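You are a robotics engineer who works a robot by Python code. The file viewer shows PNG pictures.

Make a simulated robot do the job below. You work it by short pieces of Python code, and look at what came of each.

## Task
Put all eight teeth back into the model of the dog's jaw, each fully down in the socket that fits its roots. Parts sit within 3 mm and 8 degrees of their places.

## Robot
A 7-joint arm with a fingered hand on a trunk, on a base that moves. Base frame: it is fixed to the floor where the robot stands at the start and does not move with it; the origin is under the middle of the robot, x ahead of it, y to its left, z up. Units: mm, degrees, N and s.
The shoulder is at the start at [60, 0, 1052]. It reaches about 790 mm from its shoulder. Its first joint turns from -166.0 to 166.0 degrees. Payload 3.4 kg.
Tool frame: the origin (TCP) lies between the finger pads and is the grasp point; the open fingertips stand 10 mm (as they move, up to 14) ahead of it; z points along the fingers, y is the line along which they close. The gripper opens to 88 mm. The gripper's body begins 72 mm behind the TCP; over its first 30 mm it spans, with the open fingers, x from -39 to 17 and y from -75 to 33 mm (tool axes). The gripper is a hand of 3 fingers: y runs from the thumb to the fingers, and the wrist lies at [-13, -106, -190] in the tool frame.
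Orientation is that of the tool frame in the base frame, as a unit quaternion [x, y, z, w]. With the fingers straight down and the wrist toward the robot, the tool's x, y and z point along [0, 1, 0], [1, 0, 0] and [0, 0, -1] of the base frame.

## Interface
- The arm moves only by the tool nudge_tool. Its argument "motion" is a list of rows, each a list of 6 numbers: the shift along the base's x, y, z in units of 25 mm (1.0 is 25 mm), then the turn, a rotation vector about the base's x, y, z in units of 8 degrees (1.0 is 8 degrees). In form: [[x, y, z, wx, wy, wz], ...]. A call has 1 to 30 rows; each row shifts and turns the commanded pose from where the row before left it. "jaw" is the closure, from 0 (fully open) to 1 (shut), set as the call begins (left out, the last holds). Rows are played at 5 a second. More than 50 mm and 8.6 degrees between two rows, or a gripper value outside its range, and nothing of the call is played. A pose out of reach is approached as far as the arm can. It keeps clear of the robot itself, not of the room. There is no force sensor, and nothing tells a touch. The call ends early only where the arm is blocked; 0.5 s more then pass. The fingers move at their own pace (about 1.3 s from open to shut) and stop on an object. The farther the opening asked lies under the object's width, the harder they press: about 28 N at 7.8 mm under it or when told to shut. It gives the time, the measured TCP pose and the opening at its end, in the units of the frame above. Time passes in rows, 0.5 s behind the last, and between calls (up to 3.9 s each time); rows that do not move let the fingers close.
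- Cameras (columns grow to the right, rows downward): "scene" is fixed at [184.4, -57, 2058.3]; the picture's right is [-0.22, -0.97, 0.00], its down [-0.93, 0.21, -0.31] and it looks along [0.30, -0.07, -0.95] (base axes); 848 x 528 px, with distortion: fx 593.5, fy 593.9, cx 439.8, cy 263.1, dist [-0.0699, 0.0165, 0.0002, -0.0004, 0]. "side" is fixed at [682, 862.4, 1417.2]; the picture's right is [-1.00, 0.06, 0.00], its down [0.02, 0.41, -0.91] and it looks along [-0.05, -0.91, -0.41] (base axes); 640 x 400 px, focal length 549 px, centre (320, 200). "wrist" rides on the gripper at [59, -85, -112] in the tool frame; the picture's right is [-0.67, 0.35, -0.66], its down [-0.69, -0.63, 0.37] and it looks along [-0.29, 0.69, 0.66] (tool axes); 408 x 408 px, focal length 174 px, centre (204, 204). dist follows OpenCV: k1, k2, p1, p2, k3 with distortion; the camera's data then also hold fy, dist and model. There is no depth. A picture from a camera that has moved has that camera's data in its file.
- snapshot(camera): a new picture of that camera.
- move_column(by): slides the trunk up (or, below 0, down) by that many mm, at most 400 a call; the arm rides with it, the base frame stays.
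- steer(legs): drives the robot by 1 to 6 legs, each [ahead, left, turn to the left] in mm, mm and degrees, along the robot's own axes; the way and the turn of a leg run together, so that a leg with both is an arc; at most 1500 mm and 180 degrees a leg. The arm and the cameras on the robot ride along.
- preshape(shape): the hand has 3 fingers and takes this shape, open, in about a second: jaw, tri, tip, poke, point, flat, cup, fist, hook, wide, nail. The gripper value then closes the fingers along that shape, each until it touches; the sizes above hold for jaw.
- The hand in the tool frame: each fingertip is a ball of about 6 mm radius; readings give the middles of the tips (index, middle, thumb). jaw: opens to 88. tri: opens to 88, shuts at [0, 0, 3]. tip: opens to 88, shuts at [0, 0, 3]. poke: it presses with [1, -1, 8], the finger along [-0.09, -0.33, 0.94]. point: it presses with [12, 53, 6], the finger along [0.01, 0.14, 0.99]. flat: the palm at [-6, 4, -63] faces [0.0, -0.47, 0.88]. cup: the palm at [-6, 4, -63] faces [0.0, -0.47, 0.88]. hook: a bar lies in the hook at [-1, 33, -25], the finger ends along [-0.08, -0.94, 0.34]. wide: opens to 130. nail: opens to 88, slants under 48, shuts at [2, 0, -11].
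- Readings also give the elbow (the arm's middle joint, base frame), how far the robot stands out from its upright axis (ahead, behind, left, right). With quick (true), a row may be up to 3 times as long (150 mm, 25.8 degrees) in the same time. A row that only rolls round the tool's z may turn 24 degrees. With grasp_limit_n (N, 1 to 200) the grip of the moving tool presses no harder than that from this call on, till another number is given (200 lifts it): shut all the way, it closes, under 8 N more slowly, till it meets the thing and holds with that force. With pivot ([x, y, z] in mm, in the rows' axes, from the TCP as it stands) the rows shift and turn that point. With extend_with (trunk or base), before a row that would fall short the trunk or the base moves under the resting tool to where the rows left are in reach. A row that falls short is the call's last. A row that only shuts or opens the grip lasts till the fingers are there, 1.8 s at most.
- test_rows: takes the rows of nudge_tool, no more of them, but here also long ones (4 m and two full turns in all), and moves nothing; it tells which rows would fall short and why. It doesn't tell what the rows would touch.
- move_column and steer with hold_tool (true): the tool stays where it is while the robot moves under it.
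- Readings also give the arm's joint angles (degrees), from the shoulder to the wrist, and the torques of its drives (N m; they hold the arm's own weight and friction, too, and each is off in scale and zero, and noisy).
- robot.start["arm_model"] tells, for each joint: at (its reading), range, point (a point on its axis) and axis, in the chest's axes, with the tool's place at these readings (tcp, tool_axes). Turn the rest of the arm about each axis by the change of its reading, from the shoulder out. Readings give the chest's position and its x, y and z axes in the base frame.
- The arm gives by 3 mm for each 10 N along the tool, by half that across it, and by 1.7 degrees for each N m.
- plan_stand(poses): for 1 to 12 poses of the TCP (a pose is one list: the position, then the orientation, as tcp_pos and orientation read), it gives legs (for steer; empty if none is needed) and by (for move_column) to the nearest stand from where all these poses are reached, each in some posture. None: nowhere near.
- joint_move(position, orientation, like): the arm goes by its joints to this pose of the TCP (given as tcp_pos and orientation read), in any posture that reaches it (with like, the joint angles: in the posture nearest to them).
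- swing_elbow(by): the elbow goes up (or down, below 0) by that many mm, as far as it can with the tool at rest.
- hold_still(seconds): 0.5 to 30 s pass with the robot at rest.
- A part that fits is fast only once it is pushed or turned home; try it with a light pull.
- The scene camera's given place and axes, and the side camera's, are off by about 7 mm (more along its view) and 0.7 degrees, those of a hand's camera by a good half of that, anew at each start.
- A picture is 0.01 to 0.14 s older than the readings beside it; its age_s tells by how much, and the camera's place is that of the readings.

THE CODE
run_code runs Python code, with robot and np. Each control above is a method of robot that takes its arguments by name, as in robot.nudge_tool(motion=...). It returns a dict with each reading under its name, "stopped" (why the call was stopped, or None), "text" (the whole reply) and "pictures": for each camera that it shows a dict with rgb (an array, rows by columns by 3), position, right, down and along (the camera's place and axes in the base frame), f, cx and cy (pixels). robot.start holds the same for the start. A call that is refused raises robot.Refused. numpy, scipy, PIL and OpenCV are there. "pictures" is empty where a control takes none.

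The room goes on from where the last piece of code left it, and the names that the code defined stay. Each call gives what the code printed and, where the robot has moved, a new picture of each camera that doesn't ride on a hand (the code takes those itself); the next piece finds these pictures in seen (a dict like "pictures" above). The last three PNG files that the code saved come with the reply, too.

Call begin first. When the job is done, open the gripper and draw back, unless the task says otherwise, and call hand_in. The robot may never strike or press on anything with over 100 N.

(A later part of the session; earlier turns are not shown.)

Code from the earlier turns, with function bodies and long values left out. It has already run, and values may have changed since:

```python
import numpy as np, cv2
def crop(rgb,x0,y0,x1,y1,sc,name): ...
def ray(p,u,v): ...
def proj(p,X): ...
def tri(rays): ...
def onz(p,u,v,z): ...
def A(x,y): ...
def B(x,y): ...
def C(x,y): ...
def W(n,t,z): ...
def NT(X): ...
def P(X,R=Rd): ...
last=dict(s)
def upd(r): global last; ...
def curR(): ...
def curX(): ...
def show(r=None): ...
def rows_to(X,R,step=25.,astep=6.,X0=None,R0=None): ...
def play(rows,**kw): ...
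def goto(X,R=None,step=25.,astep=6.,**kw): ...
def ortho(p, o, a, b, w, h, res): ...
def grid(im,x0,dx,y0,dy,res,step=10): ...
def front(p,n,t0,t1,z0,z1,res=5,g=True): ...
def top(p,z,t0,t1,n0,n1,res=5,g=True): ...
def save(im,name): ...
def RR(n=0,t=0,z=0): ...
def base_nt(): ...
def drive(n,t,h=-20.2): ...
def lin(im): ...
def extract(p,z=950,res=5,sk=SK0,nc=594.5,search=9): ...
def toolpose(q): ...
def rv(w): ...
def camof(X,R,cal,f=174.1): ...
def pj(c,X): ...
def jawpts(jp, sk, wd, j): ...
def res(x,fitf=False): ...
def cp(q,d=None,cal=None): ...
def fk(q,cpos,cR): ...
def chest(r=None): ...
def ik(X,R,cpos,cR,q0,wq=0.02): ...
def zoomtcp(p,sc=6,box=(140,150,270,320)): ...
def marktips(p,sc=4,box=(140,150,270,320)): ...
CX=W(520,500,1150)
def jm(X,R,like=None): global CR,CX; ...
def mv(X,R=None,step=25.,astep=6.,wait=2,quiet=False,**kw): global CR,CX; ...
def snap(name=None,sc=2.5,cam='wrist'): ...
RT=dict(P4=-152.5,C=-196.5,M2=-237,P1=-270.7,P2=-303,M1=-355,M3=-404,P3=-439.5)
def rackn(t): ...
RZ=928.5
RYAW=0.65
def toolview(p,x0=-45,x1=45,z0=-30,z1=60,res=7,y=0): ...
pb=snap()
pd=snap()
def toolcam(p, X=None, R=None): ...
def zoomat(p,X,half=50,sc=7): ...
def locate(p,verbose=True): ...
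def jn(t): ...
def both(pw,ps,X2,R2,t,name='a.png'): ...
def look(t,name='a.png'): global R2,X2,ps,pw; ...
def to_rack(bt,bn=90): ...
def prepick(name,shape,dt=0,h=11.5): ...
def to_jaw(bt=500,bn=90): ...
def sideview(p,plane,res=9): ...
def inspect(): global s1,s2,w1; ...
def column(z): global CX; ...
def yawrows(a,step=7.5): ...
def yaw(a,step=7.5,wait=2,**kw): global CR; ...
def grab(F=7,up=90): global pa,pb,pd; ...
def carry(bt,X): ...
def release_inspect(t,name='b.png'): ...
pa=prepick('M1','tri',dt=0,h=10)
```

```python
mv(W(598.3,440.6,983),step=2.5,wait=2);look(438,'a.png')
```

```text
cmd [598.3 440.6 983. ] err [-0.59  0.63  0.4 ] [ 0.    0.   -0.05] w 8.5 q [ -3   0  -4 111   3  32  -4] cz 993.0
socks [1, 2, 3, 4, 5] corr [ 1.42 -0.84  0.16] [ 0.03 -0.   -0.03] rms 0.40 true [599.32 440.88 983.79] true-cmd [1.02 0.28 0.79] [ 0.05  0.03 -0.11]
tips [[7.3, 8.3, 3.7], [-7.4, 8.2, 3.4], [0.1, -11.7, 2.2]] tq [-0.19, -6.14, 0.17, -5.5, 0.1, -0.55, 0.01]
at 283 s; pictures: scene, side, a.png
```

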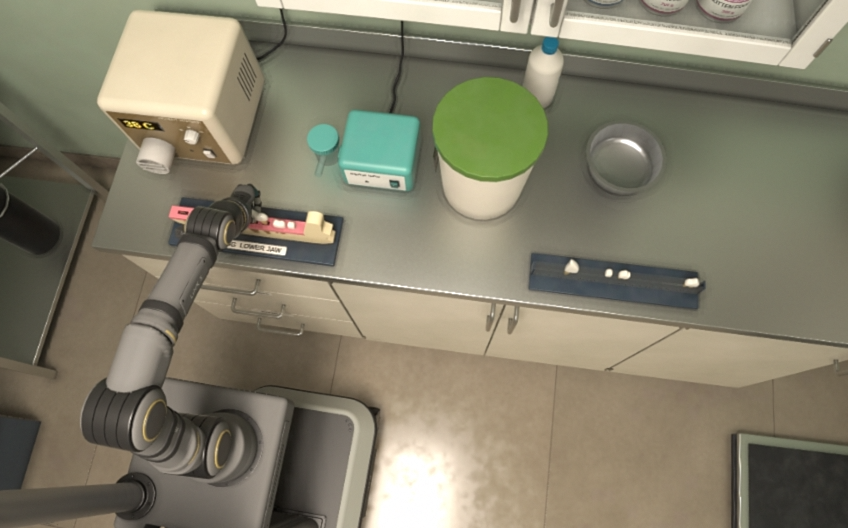

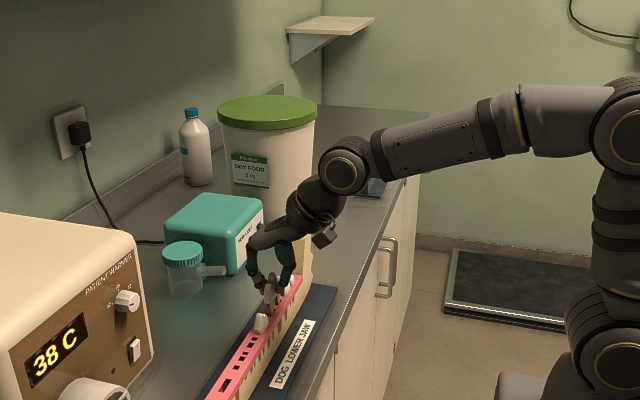

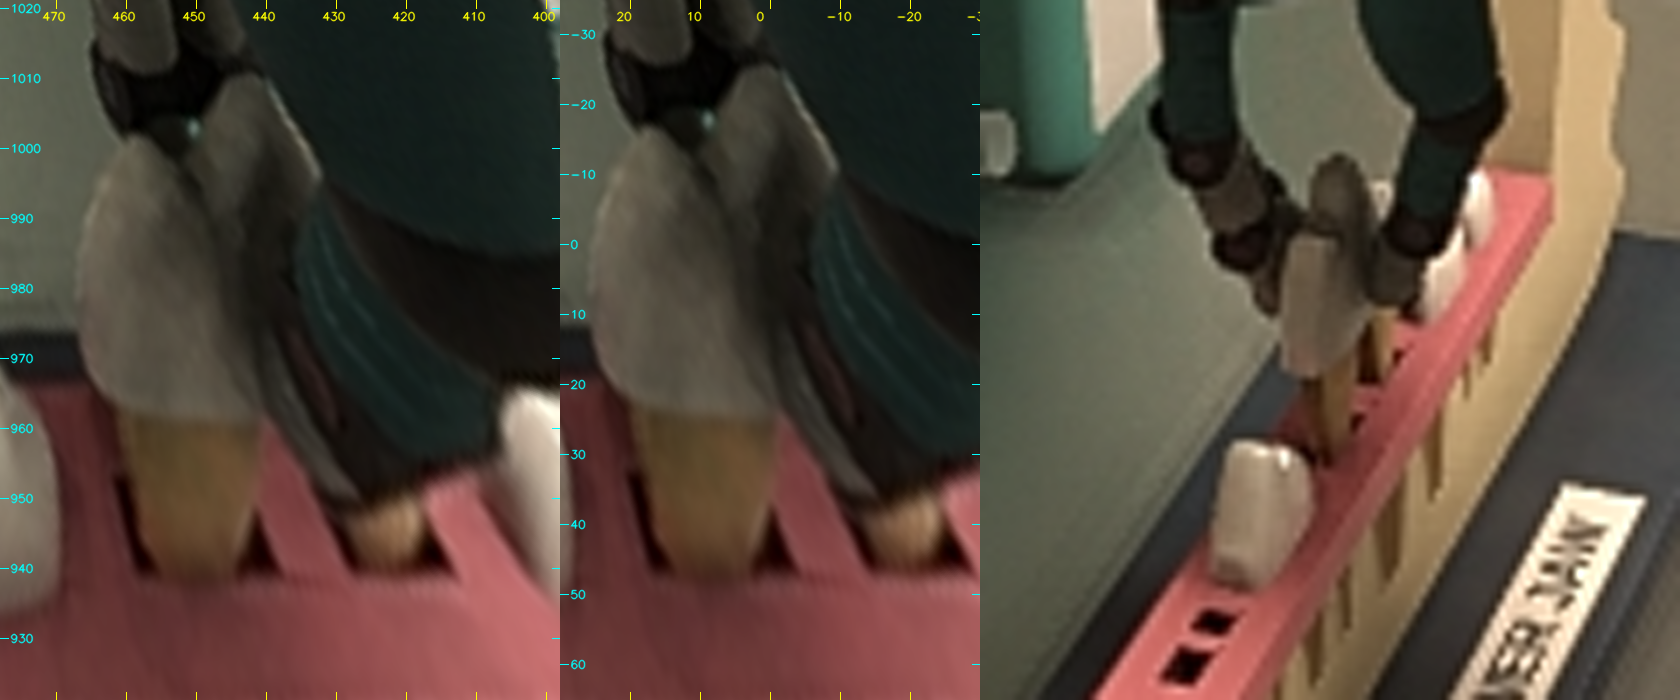

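```python
mv(W(598.3,439.9,967),step=2.5,wait=2);look(438,'a.png')
mv(W(598.3,439.6,957),step=2,wait=2);look(438,'b.png')
```

```text
cmd [598.3 439.9 967. ] err [-0.79 -0.45 -0.4 ] [ 0.    0.   -0.05] w 8.4 q [ -3   1  -4 113   4  29  -5] cz 993.0
socks [1, 2, 3, 4, 5] corr [ 0.55 -0.11  0.63] [0.09 0.02 0.04] rms 0.40 true [599.74 439.32 967.39] true-cmd [ 1.44 -0.58  0.39] [ 0.15  0.04 -0.09]
tips [[7.3, 8.3, 3.7], [-7.4, 8.2, 3.4], [0.1, -11.7, 2.2]] tq [-0.41, -6.59, 0.3, -4.97, 0.03, -0.44, 0.03]
cmd [598.3 439.6 957. ] err [1.19 0.26 1.1 ] [ 0.16  0.03 -0.05] w 8.4 q [ -3   2  -4 114   4  27  -5] cz 993.0
socks [1, 2, 3, 4, 5] corr [-0.55 -0.67 -0.76] [-0.02  0.02  0.01] rms 0.47 true [599.5  439.48 957.48] true-cmd [ 1.2  -0.12  0.48] [ 0.1   0.02 -0.08]
tips [[7.3, 8.3, 3.7], [-8.7, 8.0, 2.4], [0.1, -11.7, 2.2]] tq [-0.37, -6.41, 0.29, -4.67, -0.03, -0.23, 0.01]
at 287 s; pictures: scene, side, a.png, b.png
```

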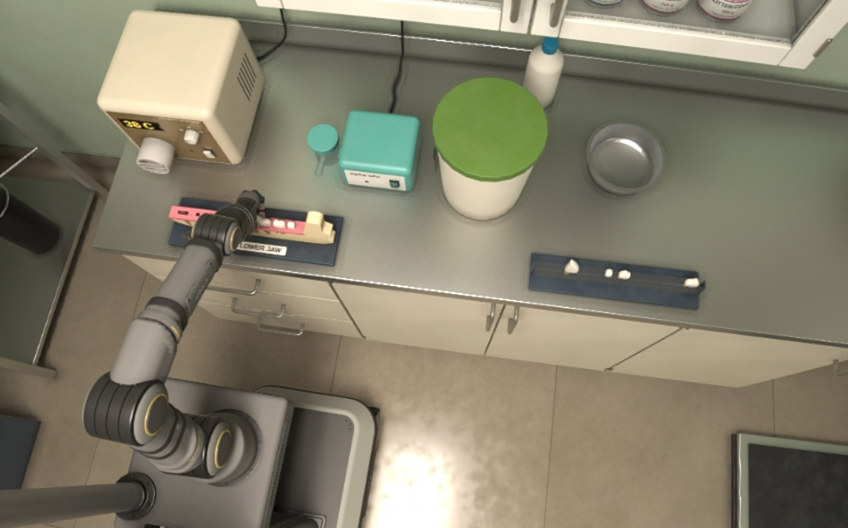

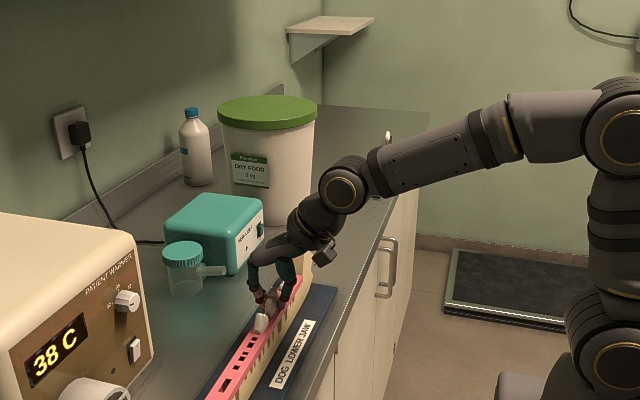

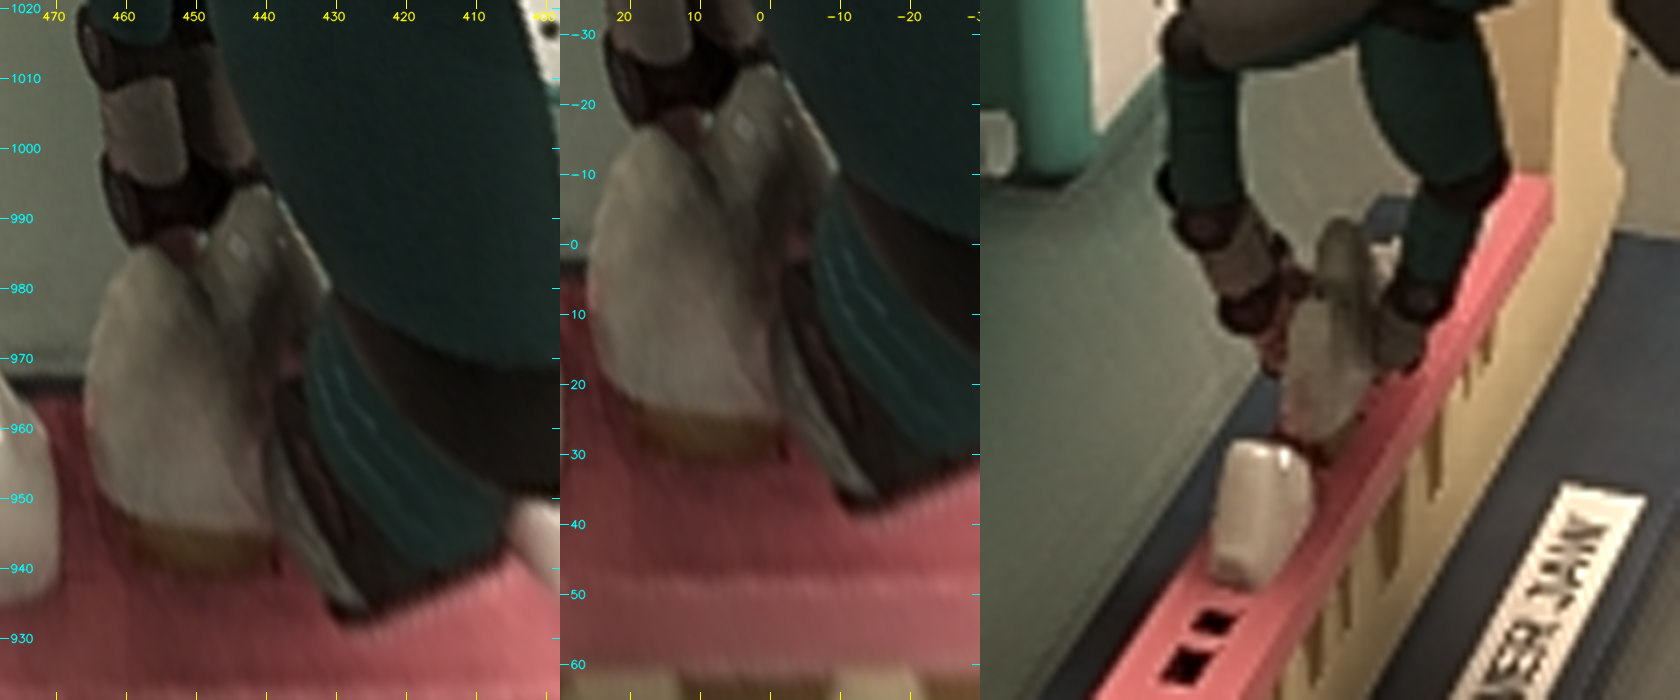

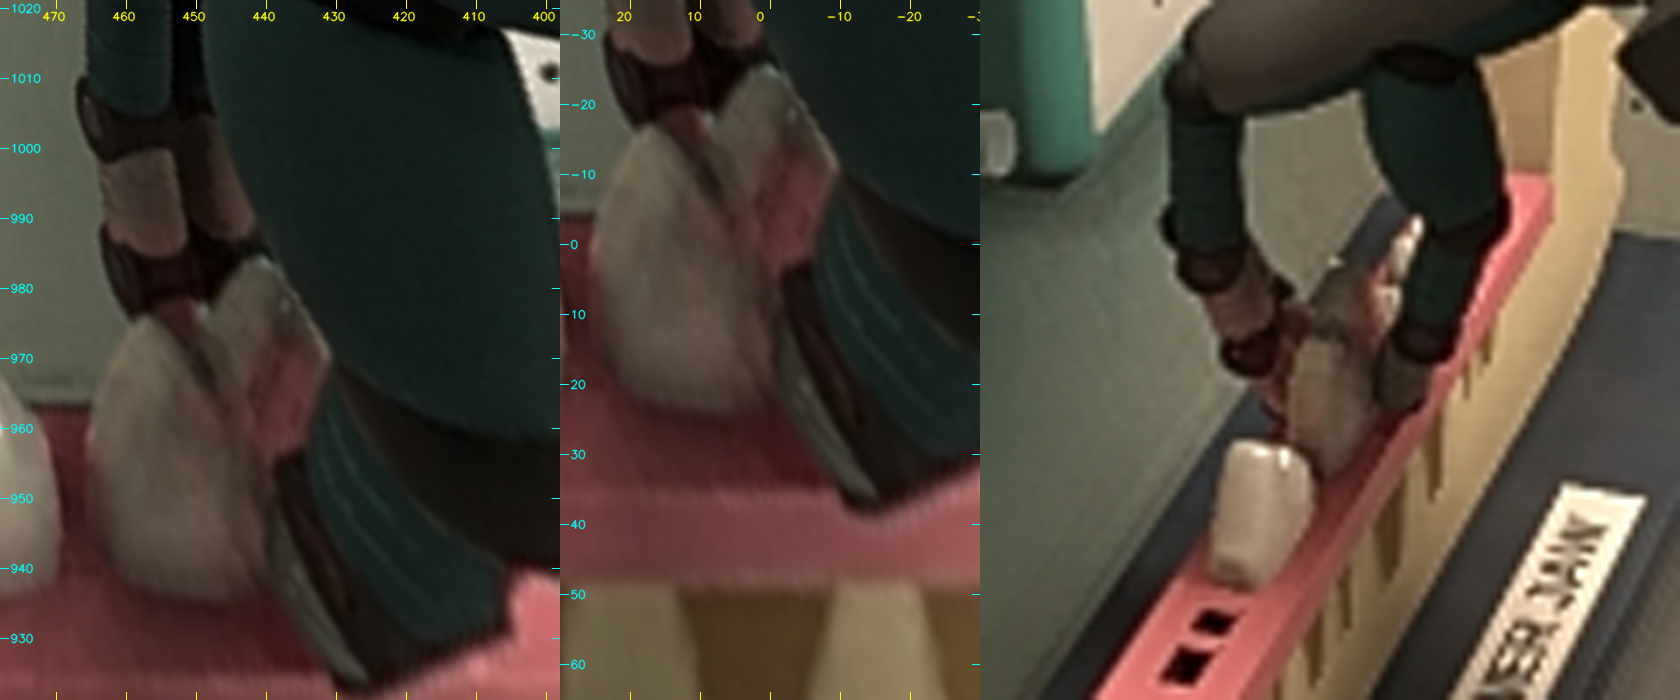

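```python
mv(W(598.3,439.6,955.5),step=1,wait=2)
release_inspect(438)
to_rack(-265,165)
column(1108);show()
t=RT['P3'];n=rackn(t)
jm(W(n,t,1045),RR(z=RYAW),like=[25,0,0,120,0,25,-25]);show()
print(robot.test_rows(motion=yawrows(-180))['text'])
q=np.array(last['joint angles'])
for a in range(0,-181,-30):
    q,e=ik(CX,RR(z=a),*chest(),q);print(a,q.round(0),round(e,1),NT(fk(q,*chest())[2][[3,5,6]]).round(0).tolist())
```

```text
cmd [598.3 439.6 955.5] err [0.55 0.55 1.5 ] [ 0.    0.   -0.05] w 8.4 q [ -3   2  -4 114   4  27  -5] cz 993.1
socks [1, 2, 3, 4, 5] corr [ 0.74 -0.8  -0.06] [-0.02  0.    0.1 ] rms 0.41 true [ 626.82  428.31 1015.78] true-cmd [1.82 0.31 0.78] [ 0.02 -0.21  0.05]
tips [[7.9, 22.6, 3.9], [-6.7, 23.2, 2.6], [-0.4, -24.3, 2.2]] tq [-0.45, -7.46, 0.24, -4.93, 0.04, -0.51, 0.07]
base (array([ 172.51, -261.52]), -20.4)
t=300.6 ntz [ 596.21 -267.7  1213.2 ] rot vs Rd [-0.35  0.1   0.57] w 34.1 base [71.6, -304.8, -20.4] q [3.9, -18.7, -0.5, 108.0, 3.4, 54.0, -6.4]
t=302.2 ntz [ 588.7  -439.02 1045.9 ] rot vs Rd [0.   0.   0.98] w 34.1 base [71.6, -304.8, -20.4] q [17.7, 0.1, -19.7, 121.4, 40.6, 35.1, -67.5]
every row is in reach
fingertips at the last pose, as now bent (base frame): [[377.0, -616.0, 1042.0], [382.0, -602.0, 1042.0], [424.0, -623.0, 1043.0]]
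0 [ 18.  -1. -20. 122.  40.  34. -66.] 0.0 [[258.0, -281.0, 1367.0], [483.0, -452.0, 1235.0], [525.0, -452.0, 1179.0]]
-30 [ 27.  -5.  -1. 127.  -4.  21.   5.] 0.1 [[242.0, -266.0, 1369.0], [491.0, -398.0, 1235.0], [528.0, -419.0, 1179.0]]
-60 [ 25.  -2.   7. 124. -42.  37.  71.] 0.0 [[256.0, -267.0, 1368.0], [525.0, -354.0, 1235.0], [546.0, -391.0, 1179.0]]
-90 [ 19.   7.   8. 113. -44.  60. 101.] 0.0 [[296.0, -278.0, 1361.0], [577.0, -334.0, 1235.0], [577.0, -376.0, 1179.0]]
-120 [ 16.  18.   6.  99. -37.  80. 121.] 0.0 [[343.0, -289.0, 1343.0], [631.0, -341.0, 1235.0], [610.0, -378.0, 1179.0]]
-150 [ 16.  29.   2.  83. -26.  96. 140.] 0.0 [[383.0, -303.0, 1319.0], [675.0, -376.0, 1235.0], [638.0, -397.0, 1179.0]]
-180 [ 19.  37.  -1.  70. -12. 108. 160.] 0.0 [[407.0, -322.0, 1294.0], [695.0, -427.0, 1235.0], [653.0, -427.0, 1179.0]]
at 302 s; pictures: scene, side, b.png
```

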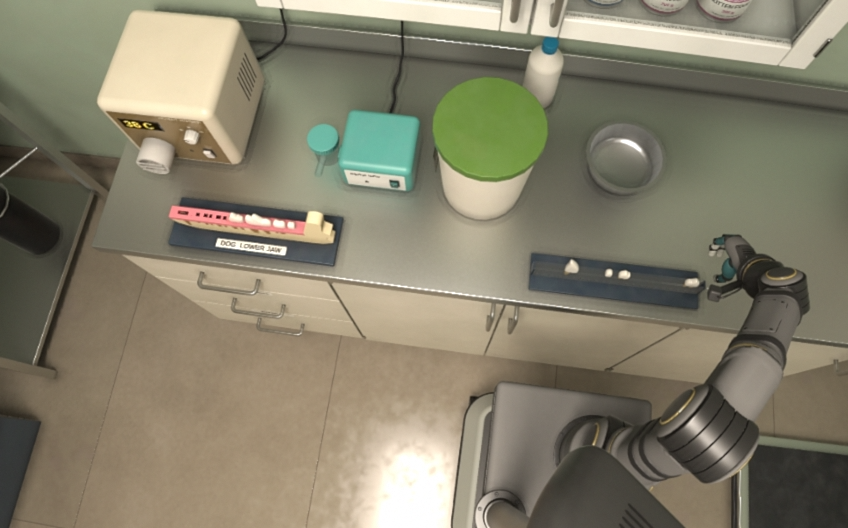

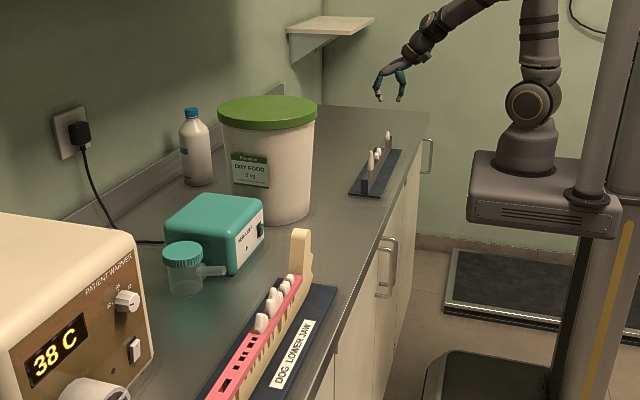

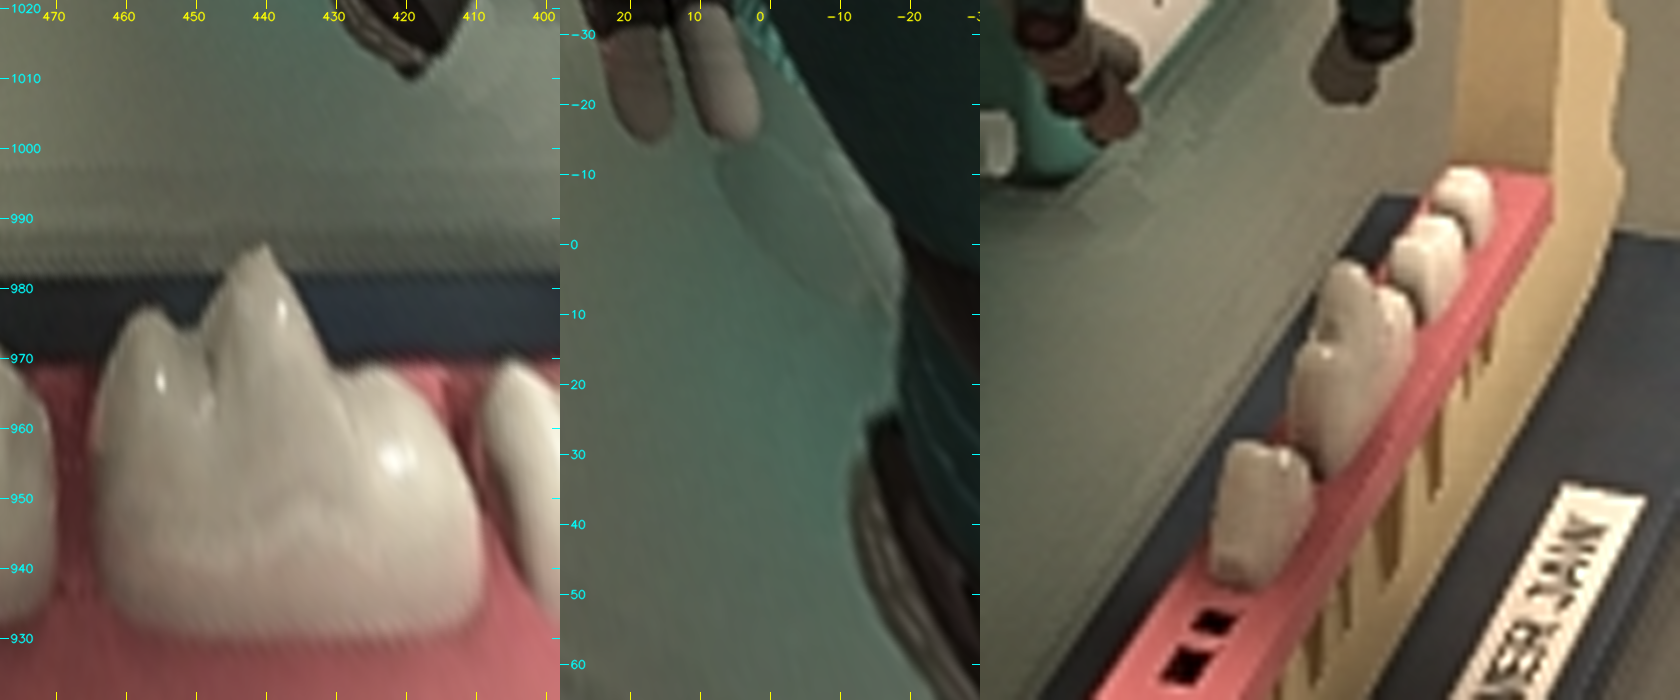

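```python
yaw(-180,jaw=0.62)
n=rackn(t)-0.3
mv(W(n,t,990),wait=1,quiet=True)
mv(W(n,t,RZ+10.5),step=8,wait=3);pa=snap()
save(np.hstack([toolview(pa),marktips(pa,5)[:630]]),'a.png')
```

```text
yaw err [ 2.05 -2.07  0.1 ] [-0.25  0.04  0.17] [ 20  38   2  70 -14 108 160] 34.1 1105.9
cmd [ 588.99 -439.5   939.  ] err [1.07 0.55 0.6 ] [-0.25  0.04  0.33] w 34.1 q [ 20  46   0  76 -12  93 163] cz 1105.9
at 311 s; pictures: scene, side, a.png
```

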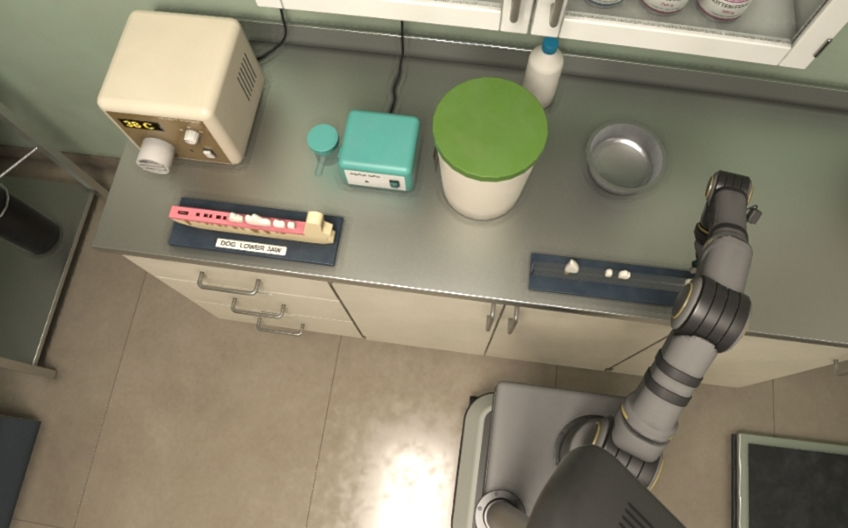

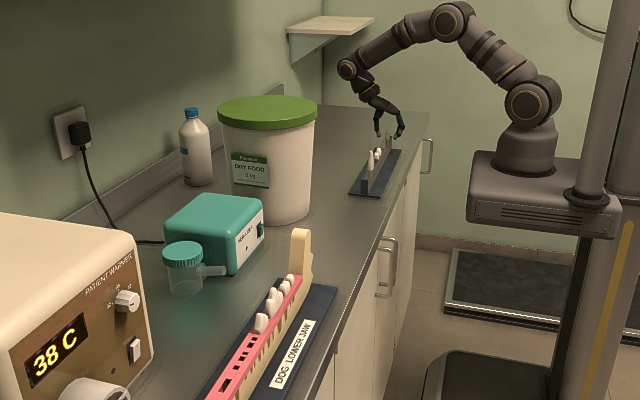

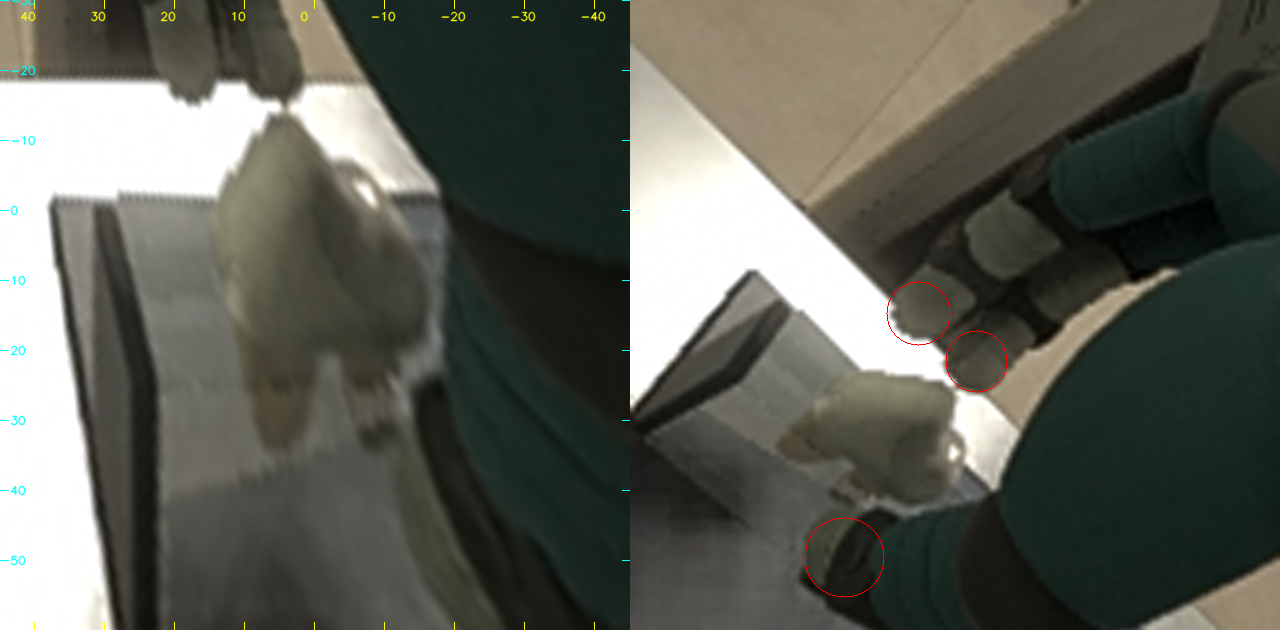

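```python
mv(CX+W(0,0.8,0),wait=1)
grab(7,100)
yaw(180,step=8.2,wait=0);pe=snap();print(last['clock'],last['fingertips'])
save(np.hstack([toolview(q,-27,27) for q in (pa,pb,pd,pe)]),'a.png')
carry(510,W(598.3,519.5,1050));print(last['clock'])
mv(W(598.3,519.5,992),step=12,wait=3);look(519,'b.png')
```

```text
cmd [ 588.99 -438.7   939.  ] err [-0.99 -1.33 -0.7 ] [-0.25  0.04  0.33] w 34.1 q [ 19  46   0  76 -12  93 163] cz 1105.9
cmd [ 588.99 -438.7   939.  ] err [-0.38 -1.53 -0.9 ] [-0.28  0.2   0.33] w 7.5 q [ 19  46   0  76 -12  93 163] cz 1105.9
[[8.1, 7.9, 3.9], [-7.6, 7.7, 3.9], [0.4, -11.7, 1.7]] 7.2 313.8
[[8.0, 8.0, 3.7], [-8.1, 7.7, 4.0], [0.4, -11.7, 1.7]] 6.9 316.3
yaw err [ 0.47 -0.36  0.1 ] [ 0.15 -0.38 -0.08] [ 14   0 -23 122  42  34 -69] 6.5 1106.6
321.2 [[8.0, 8.0, 3.7], [-8.1, 7.7, 4.0], [0.4, -11.7, 1.7]]
base (array([ 91.26, 517.97]), -19.8)
331.0
cmd [598.3 519.5 992. ] err [ 1.3  -1.18  0.2 ] [0.16 0.03 0.11] w 6.5 q [  6   2   4 108   3  34  -5] cz 993.3
socks [1, 2, 3, 5] corr [-0.03  0.05 -0.23] [-0.01  0.01  0.03] rms 0.20 true [599.54 518.92 991.85] true-cmd [ 1.24 -0.58 -0.15] [0.11 0.08 0.06]
tips [[8.0, 8.0, 3.7], [-8.1, 7.7, 4.0], [-1.7, -11.8, 2.5]] tq [-0.45, -6.95, 0.29, -5.18, 0.03, -0.43, 0.03]
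at 333 s; pictures: scene, side, a.png, b.png
```

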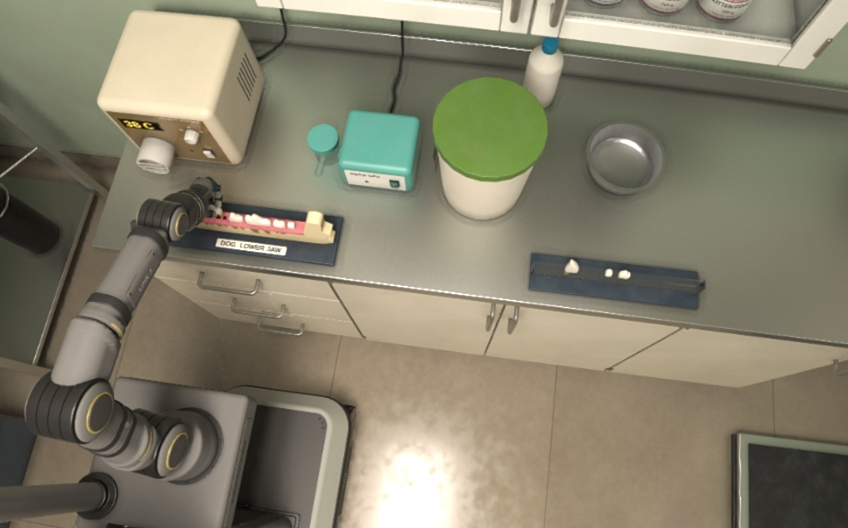

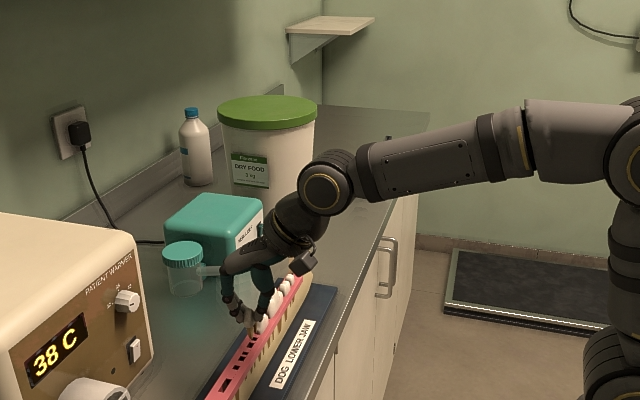

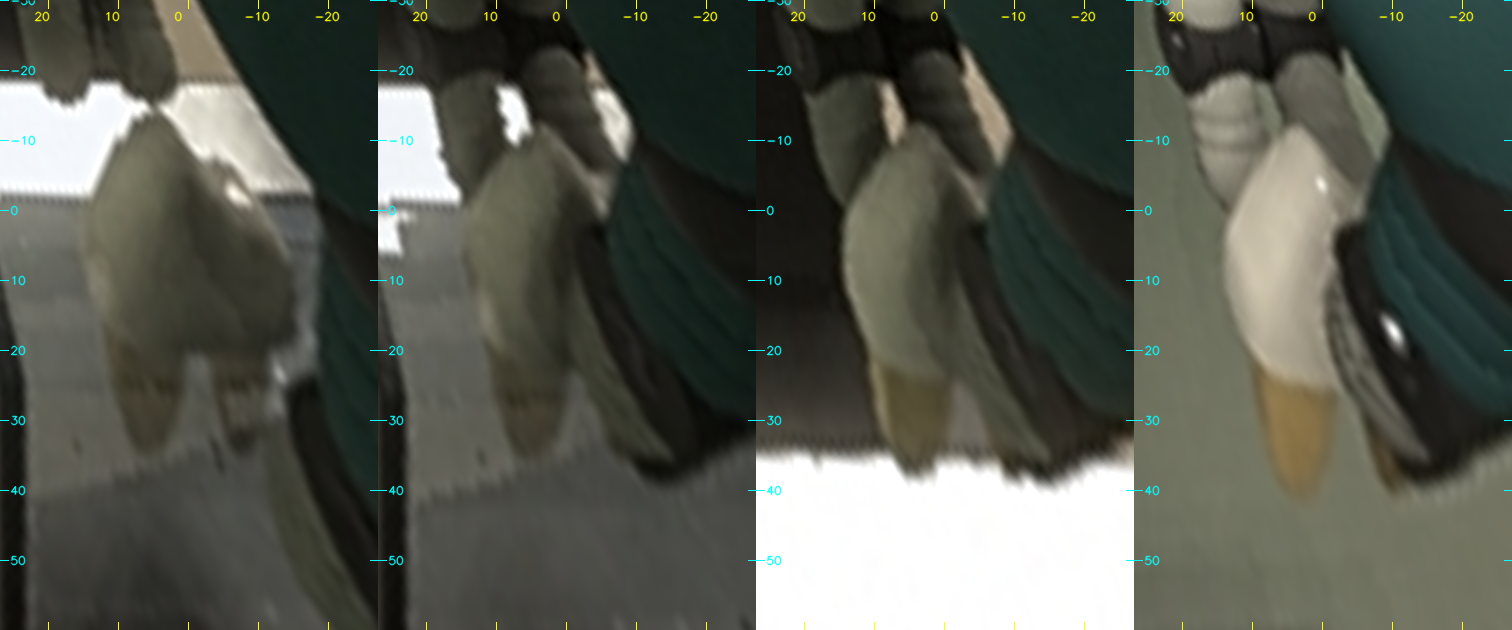

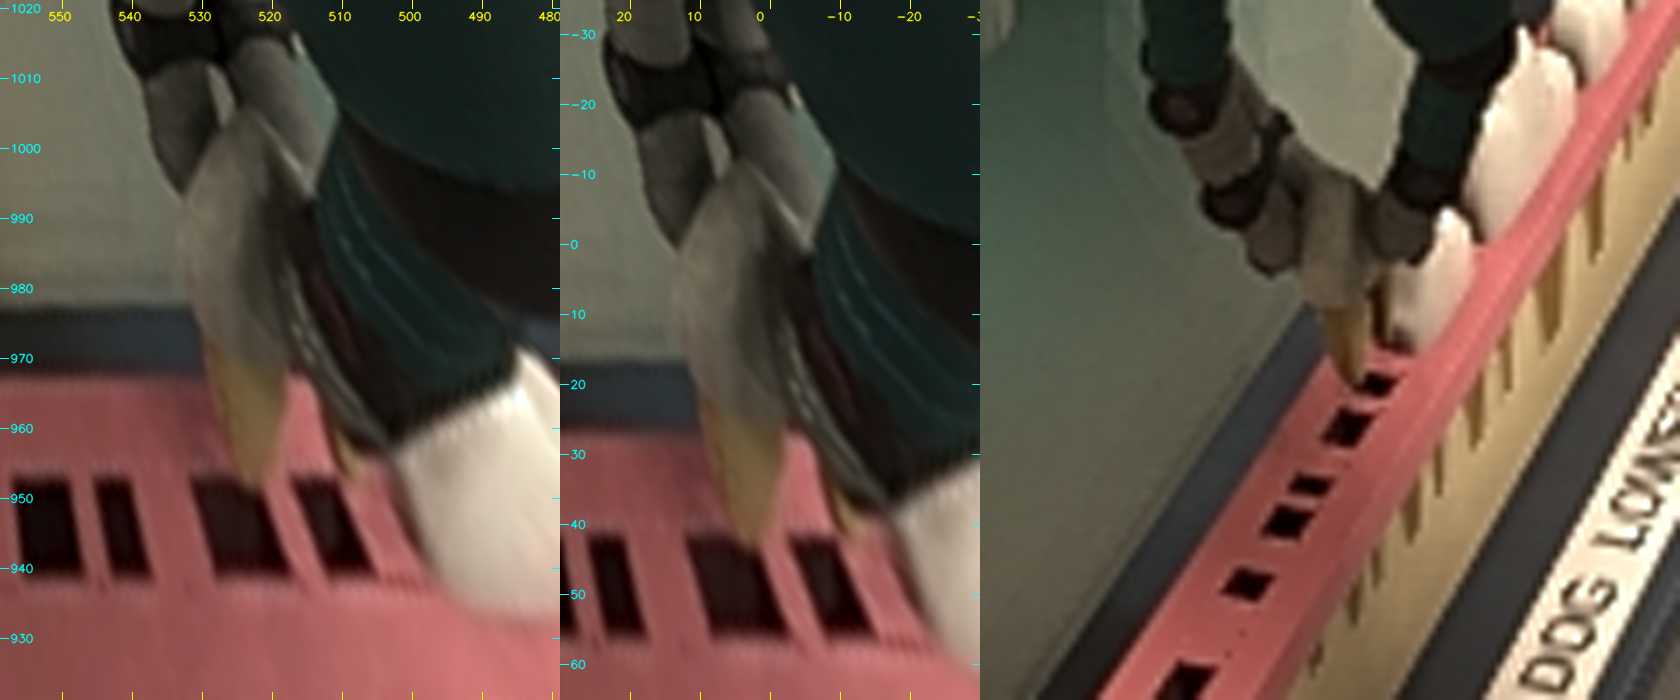

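```python
mv(W(598.3,519.9,985),RR(0,-3,0.3),step=2.5,wait=2);look(519,'a.png')
```

```text
cmd [598.3 519.9 985. ] err [-0.79 -1.39  0.3 ] [-0.04 -0.05  0.11] w 6.5 q [  6   0   4 112   4  28  -5] cz 993.3
socks [1, 2] corr [-0.3   1.32 -0.19] [ 0.01  0.   -0.01] rms 0.34 true [598.1  519.9  985.04] true-cmd [-0.2   0.    0.04] [-0.01 -0.05  0.05]
tips [[8.0, 8.0, 3.7], [-8.1, 7.7, 4.0], [-1.7, -11.8, 2.5]] tq [-0.35, -6.64, 0.29, -5.14, 0.05, -0.46, 0.03]
at 334 s; pictures: scene, side, a.png
```

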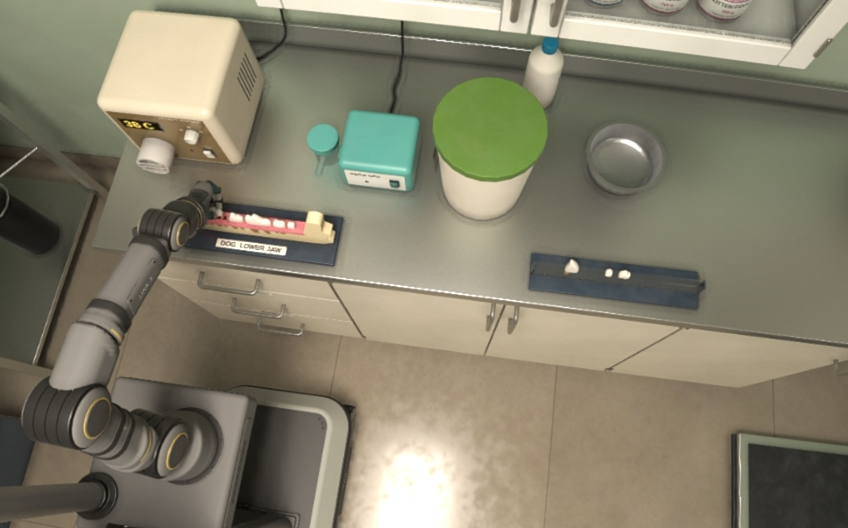

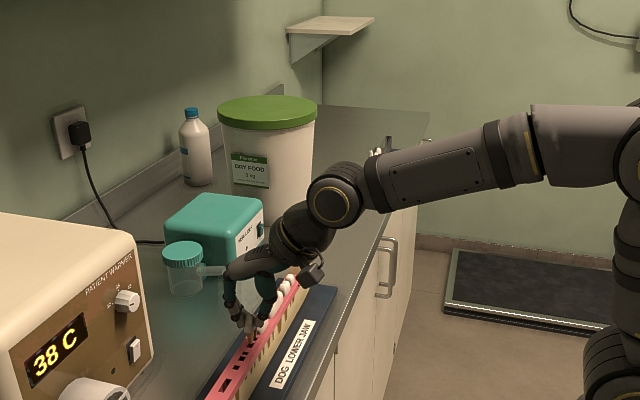

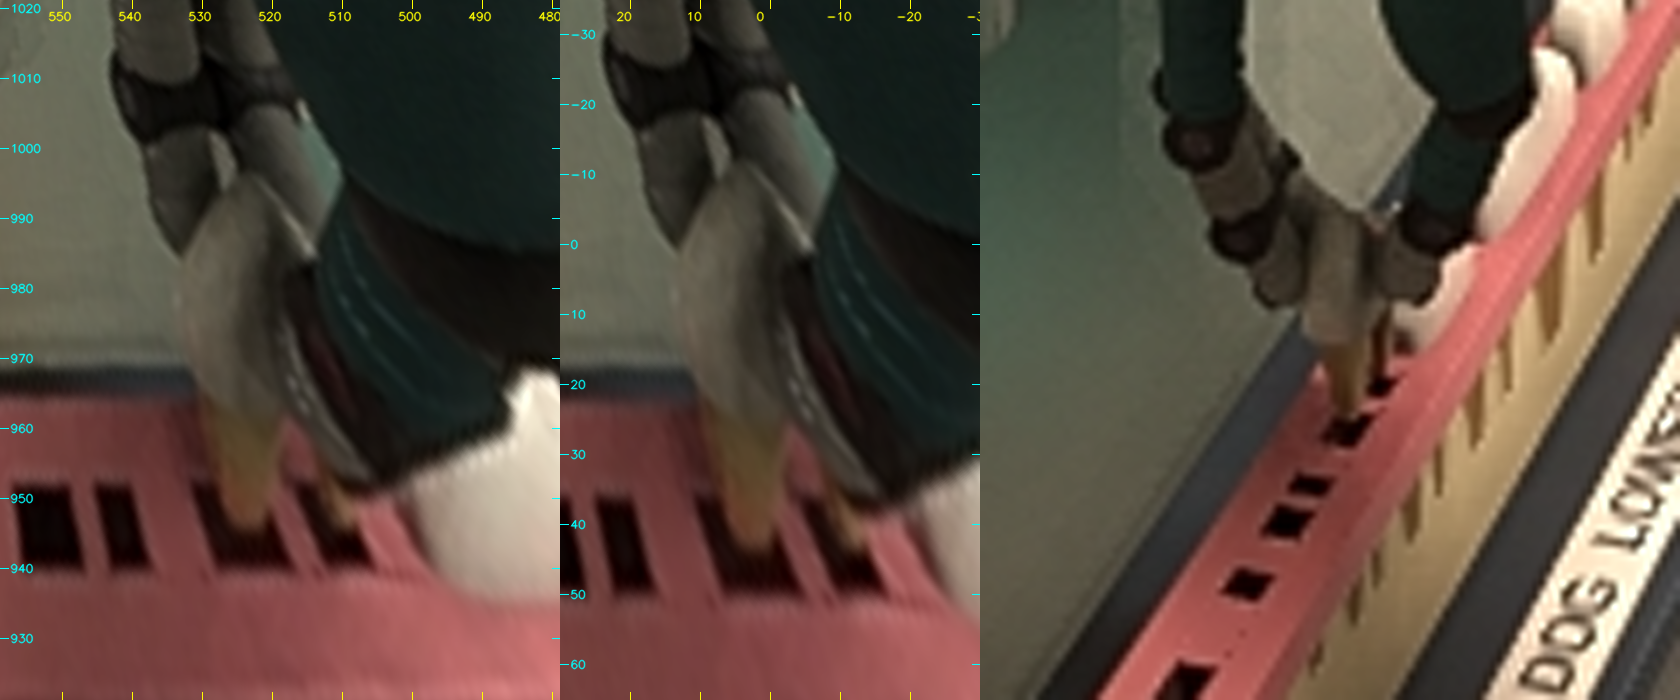

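```python
mv(W(599.1,520.2,975),step=2.5,wait=2);look(519,'a.png')
```

```text
cmd [599.1 520.2 975. ] err [1.45 0.18 0.4 ] [-0.04 -0.05  0.11] w 6.5 q [  6   1   4 113   4  26  -5] cz 993.3
socks [1] corr [-0.63 -0.   -0.2 ] [-0.01  0.01  0.02] rms 0.24 true [599.44 520.45 975.68] true-cmd [0.34 0.25 0.68] [-0.03  0.03  0.06]
tips [[8.0, 8.0, 3.7], [-8.1, 7.7, 4.0], [-0.1, -12.6, 1.6]] tq [-0.38, -6.26, 0.29, -5.06, 0.04, -0.5, 0.04]
at 335 s; pictures: scene, side, a.png
```

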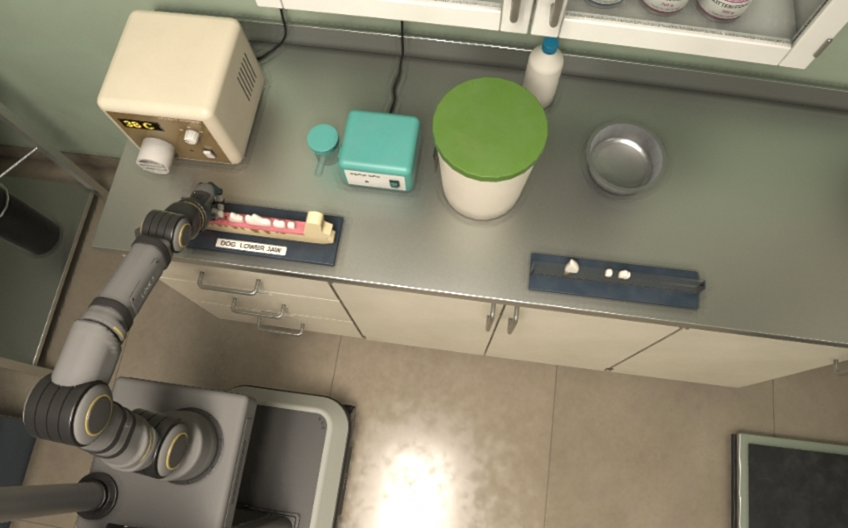

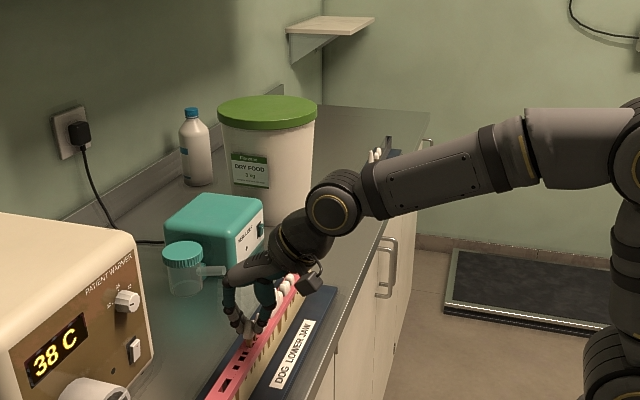

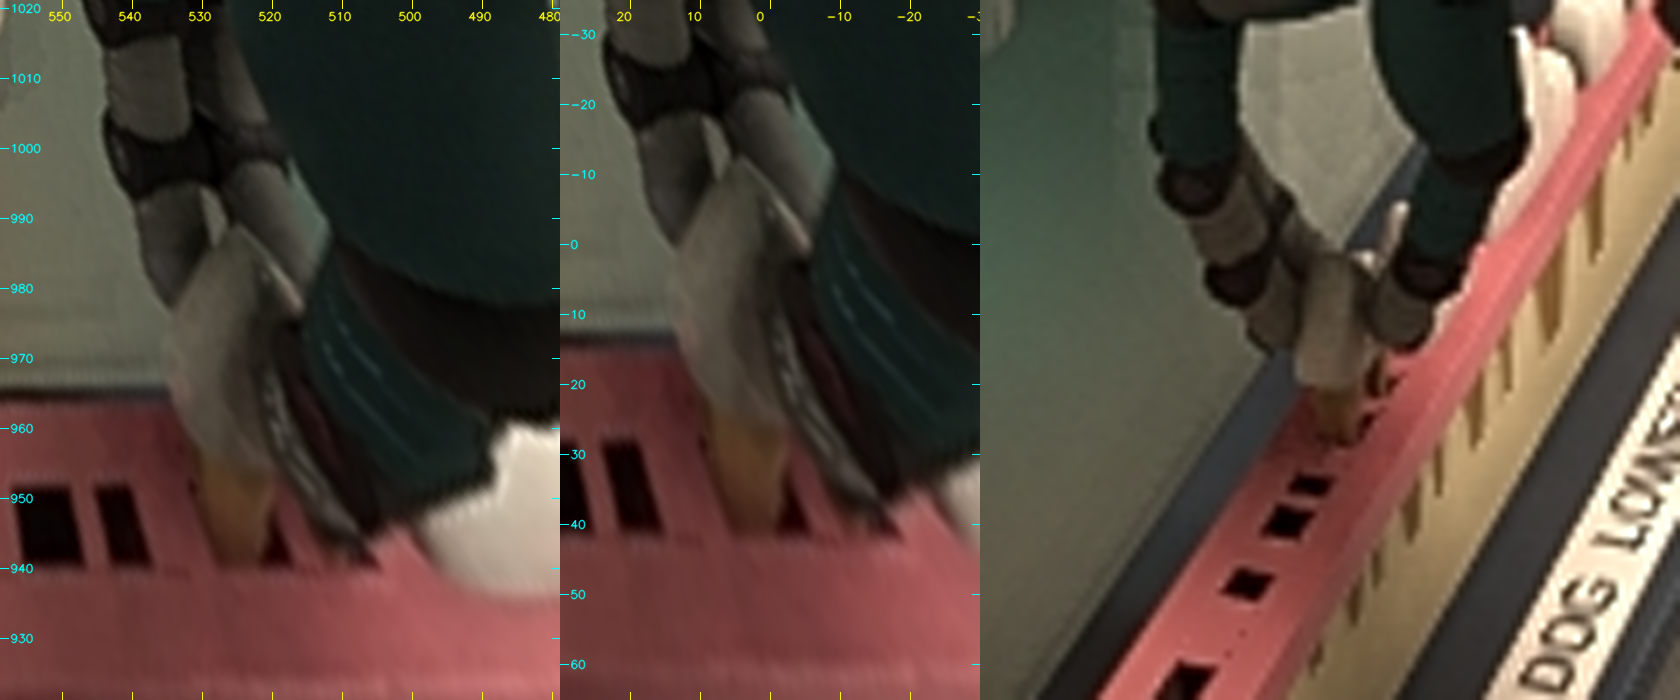

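```python
mv(W(598.7,519.0,965),step=2.5,wait=2);look(519,'a.png')
mv(W(598.7,519.0,957),RR(0,-2,0.3),step=2,wait=2);look(519,'b.png')
```

```text
cmd [598.7 519.  965. ] err [ 0.32 -1.11  0.5 ] [-0.04 -0.05  0.11] w 6.5 q [  6   1   4 114   4  24  -6] cz 993.3
socks [1] corr [-0.33  0.03 -0.16] [-0.01  0.01  0.01] rms 0.19 true [599.27 518.86 964.9 ] true-cmd [ 0.57 -0.14 -0.1 ] [-0.03  0.01  0.1 ]
tips [[8.0, 8.0, 3.7], [-8.1, 7.7, 4.0], [-0.1, -12.6, 1.6]] tq [-0.33, -6.76, 0.29, -4.93, 0.04, -0.43, 0.03]
cmd [598.7 519.  957. ] err [-0.77 -0.76  1.  ] [-0.14 -0.    0.11] w 6.5 q [  6   2   4 114   3  24  -5] cz 993.4
socks [1] corr [ 0.5   0.81 -0.  ] [ 0.   -0.   -0.01] rms 0.32 true [599.19 519.1  958.  ] true-cmd [0.49 0.1  1.  ] [-0.15 -0.07  0.07]
tips [[8.0, 8.0, 3.7], [-8.1, 7.7, 4.0], [-0.1, -12.6, 1.6]] tq [-0.3, -5.61, 0.16, -3.91, 0.0, -0.06, -0.01]
at 339 s; pictures: scene, side, a.png, b.png
```

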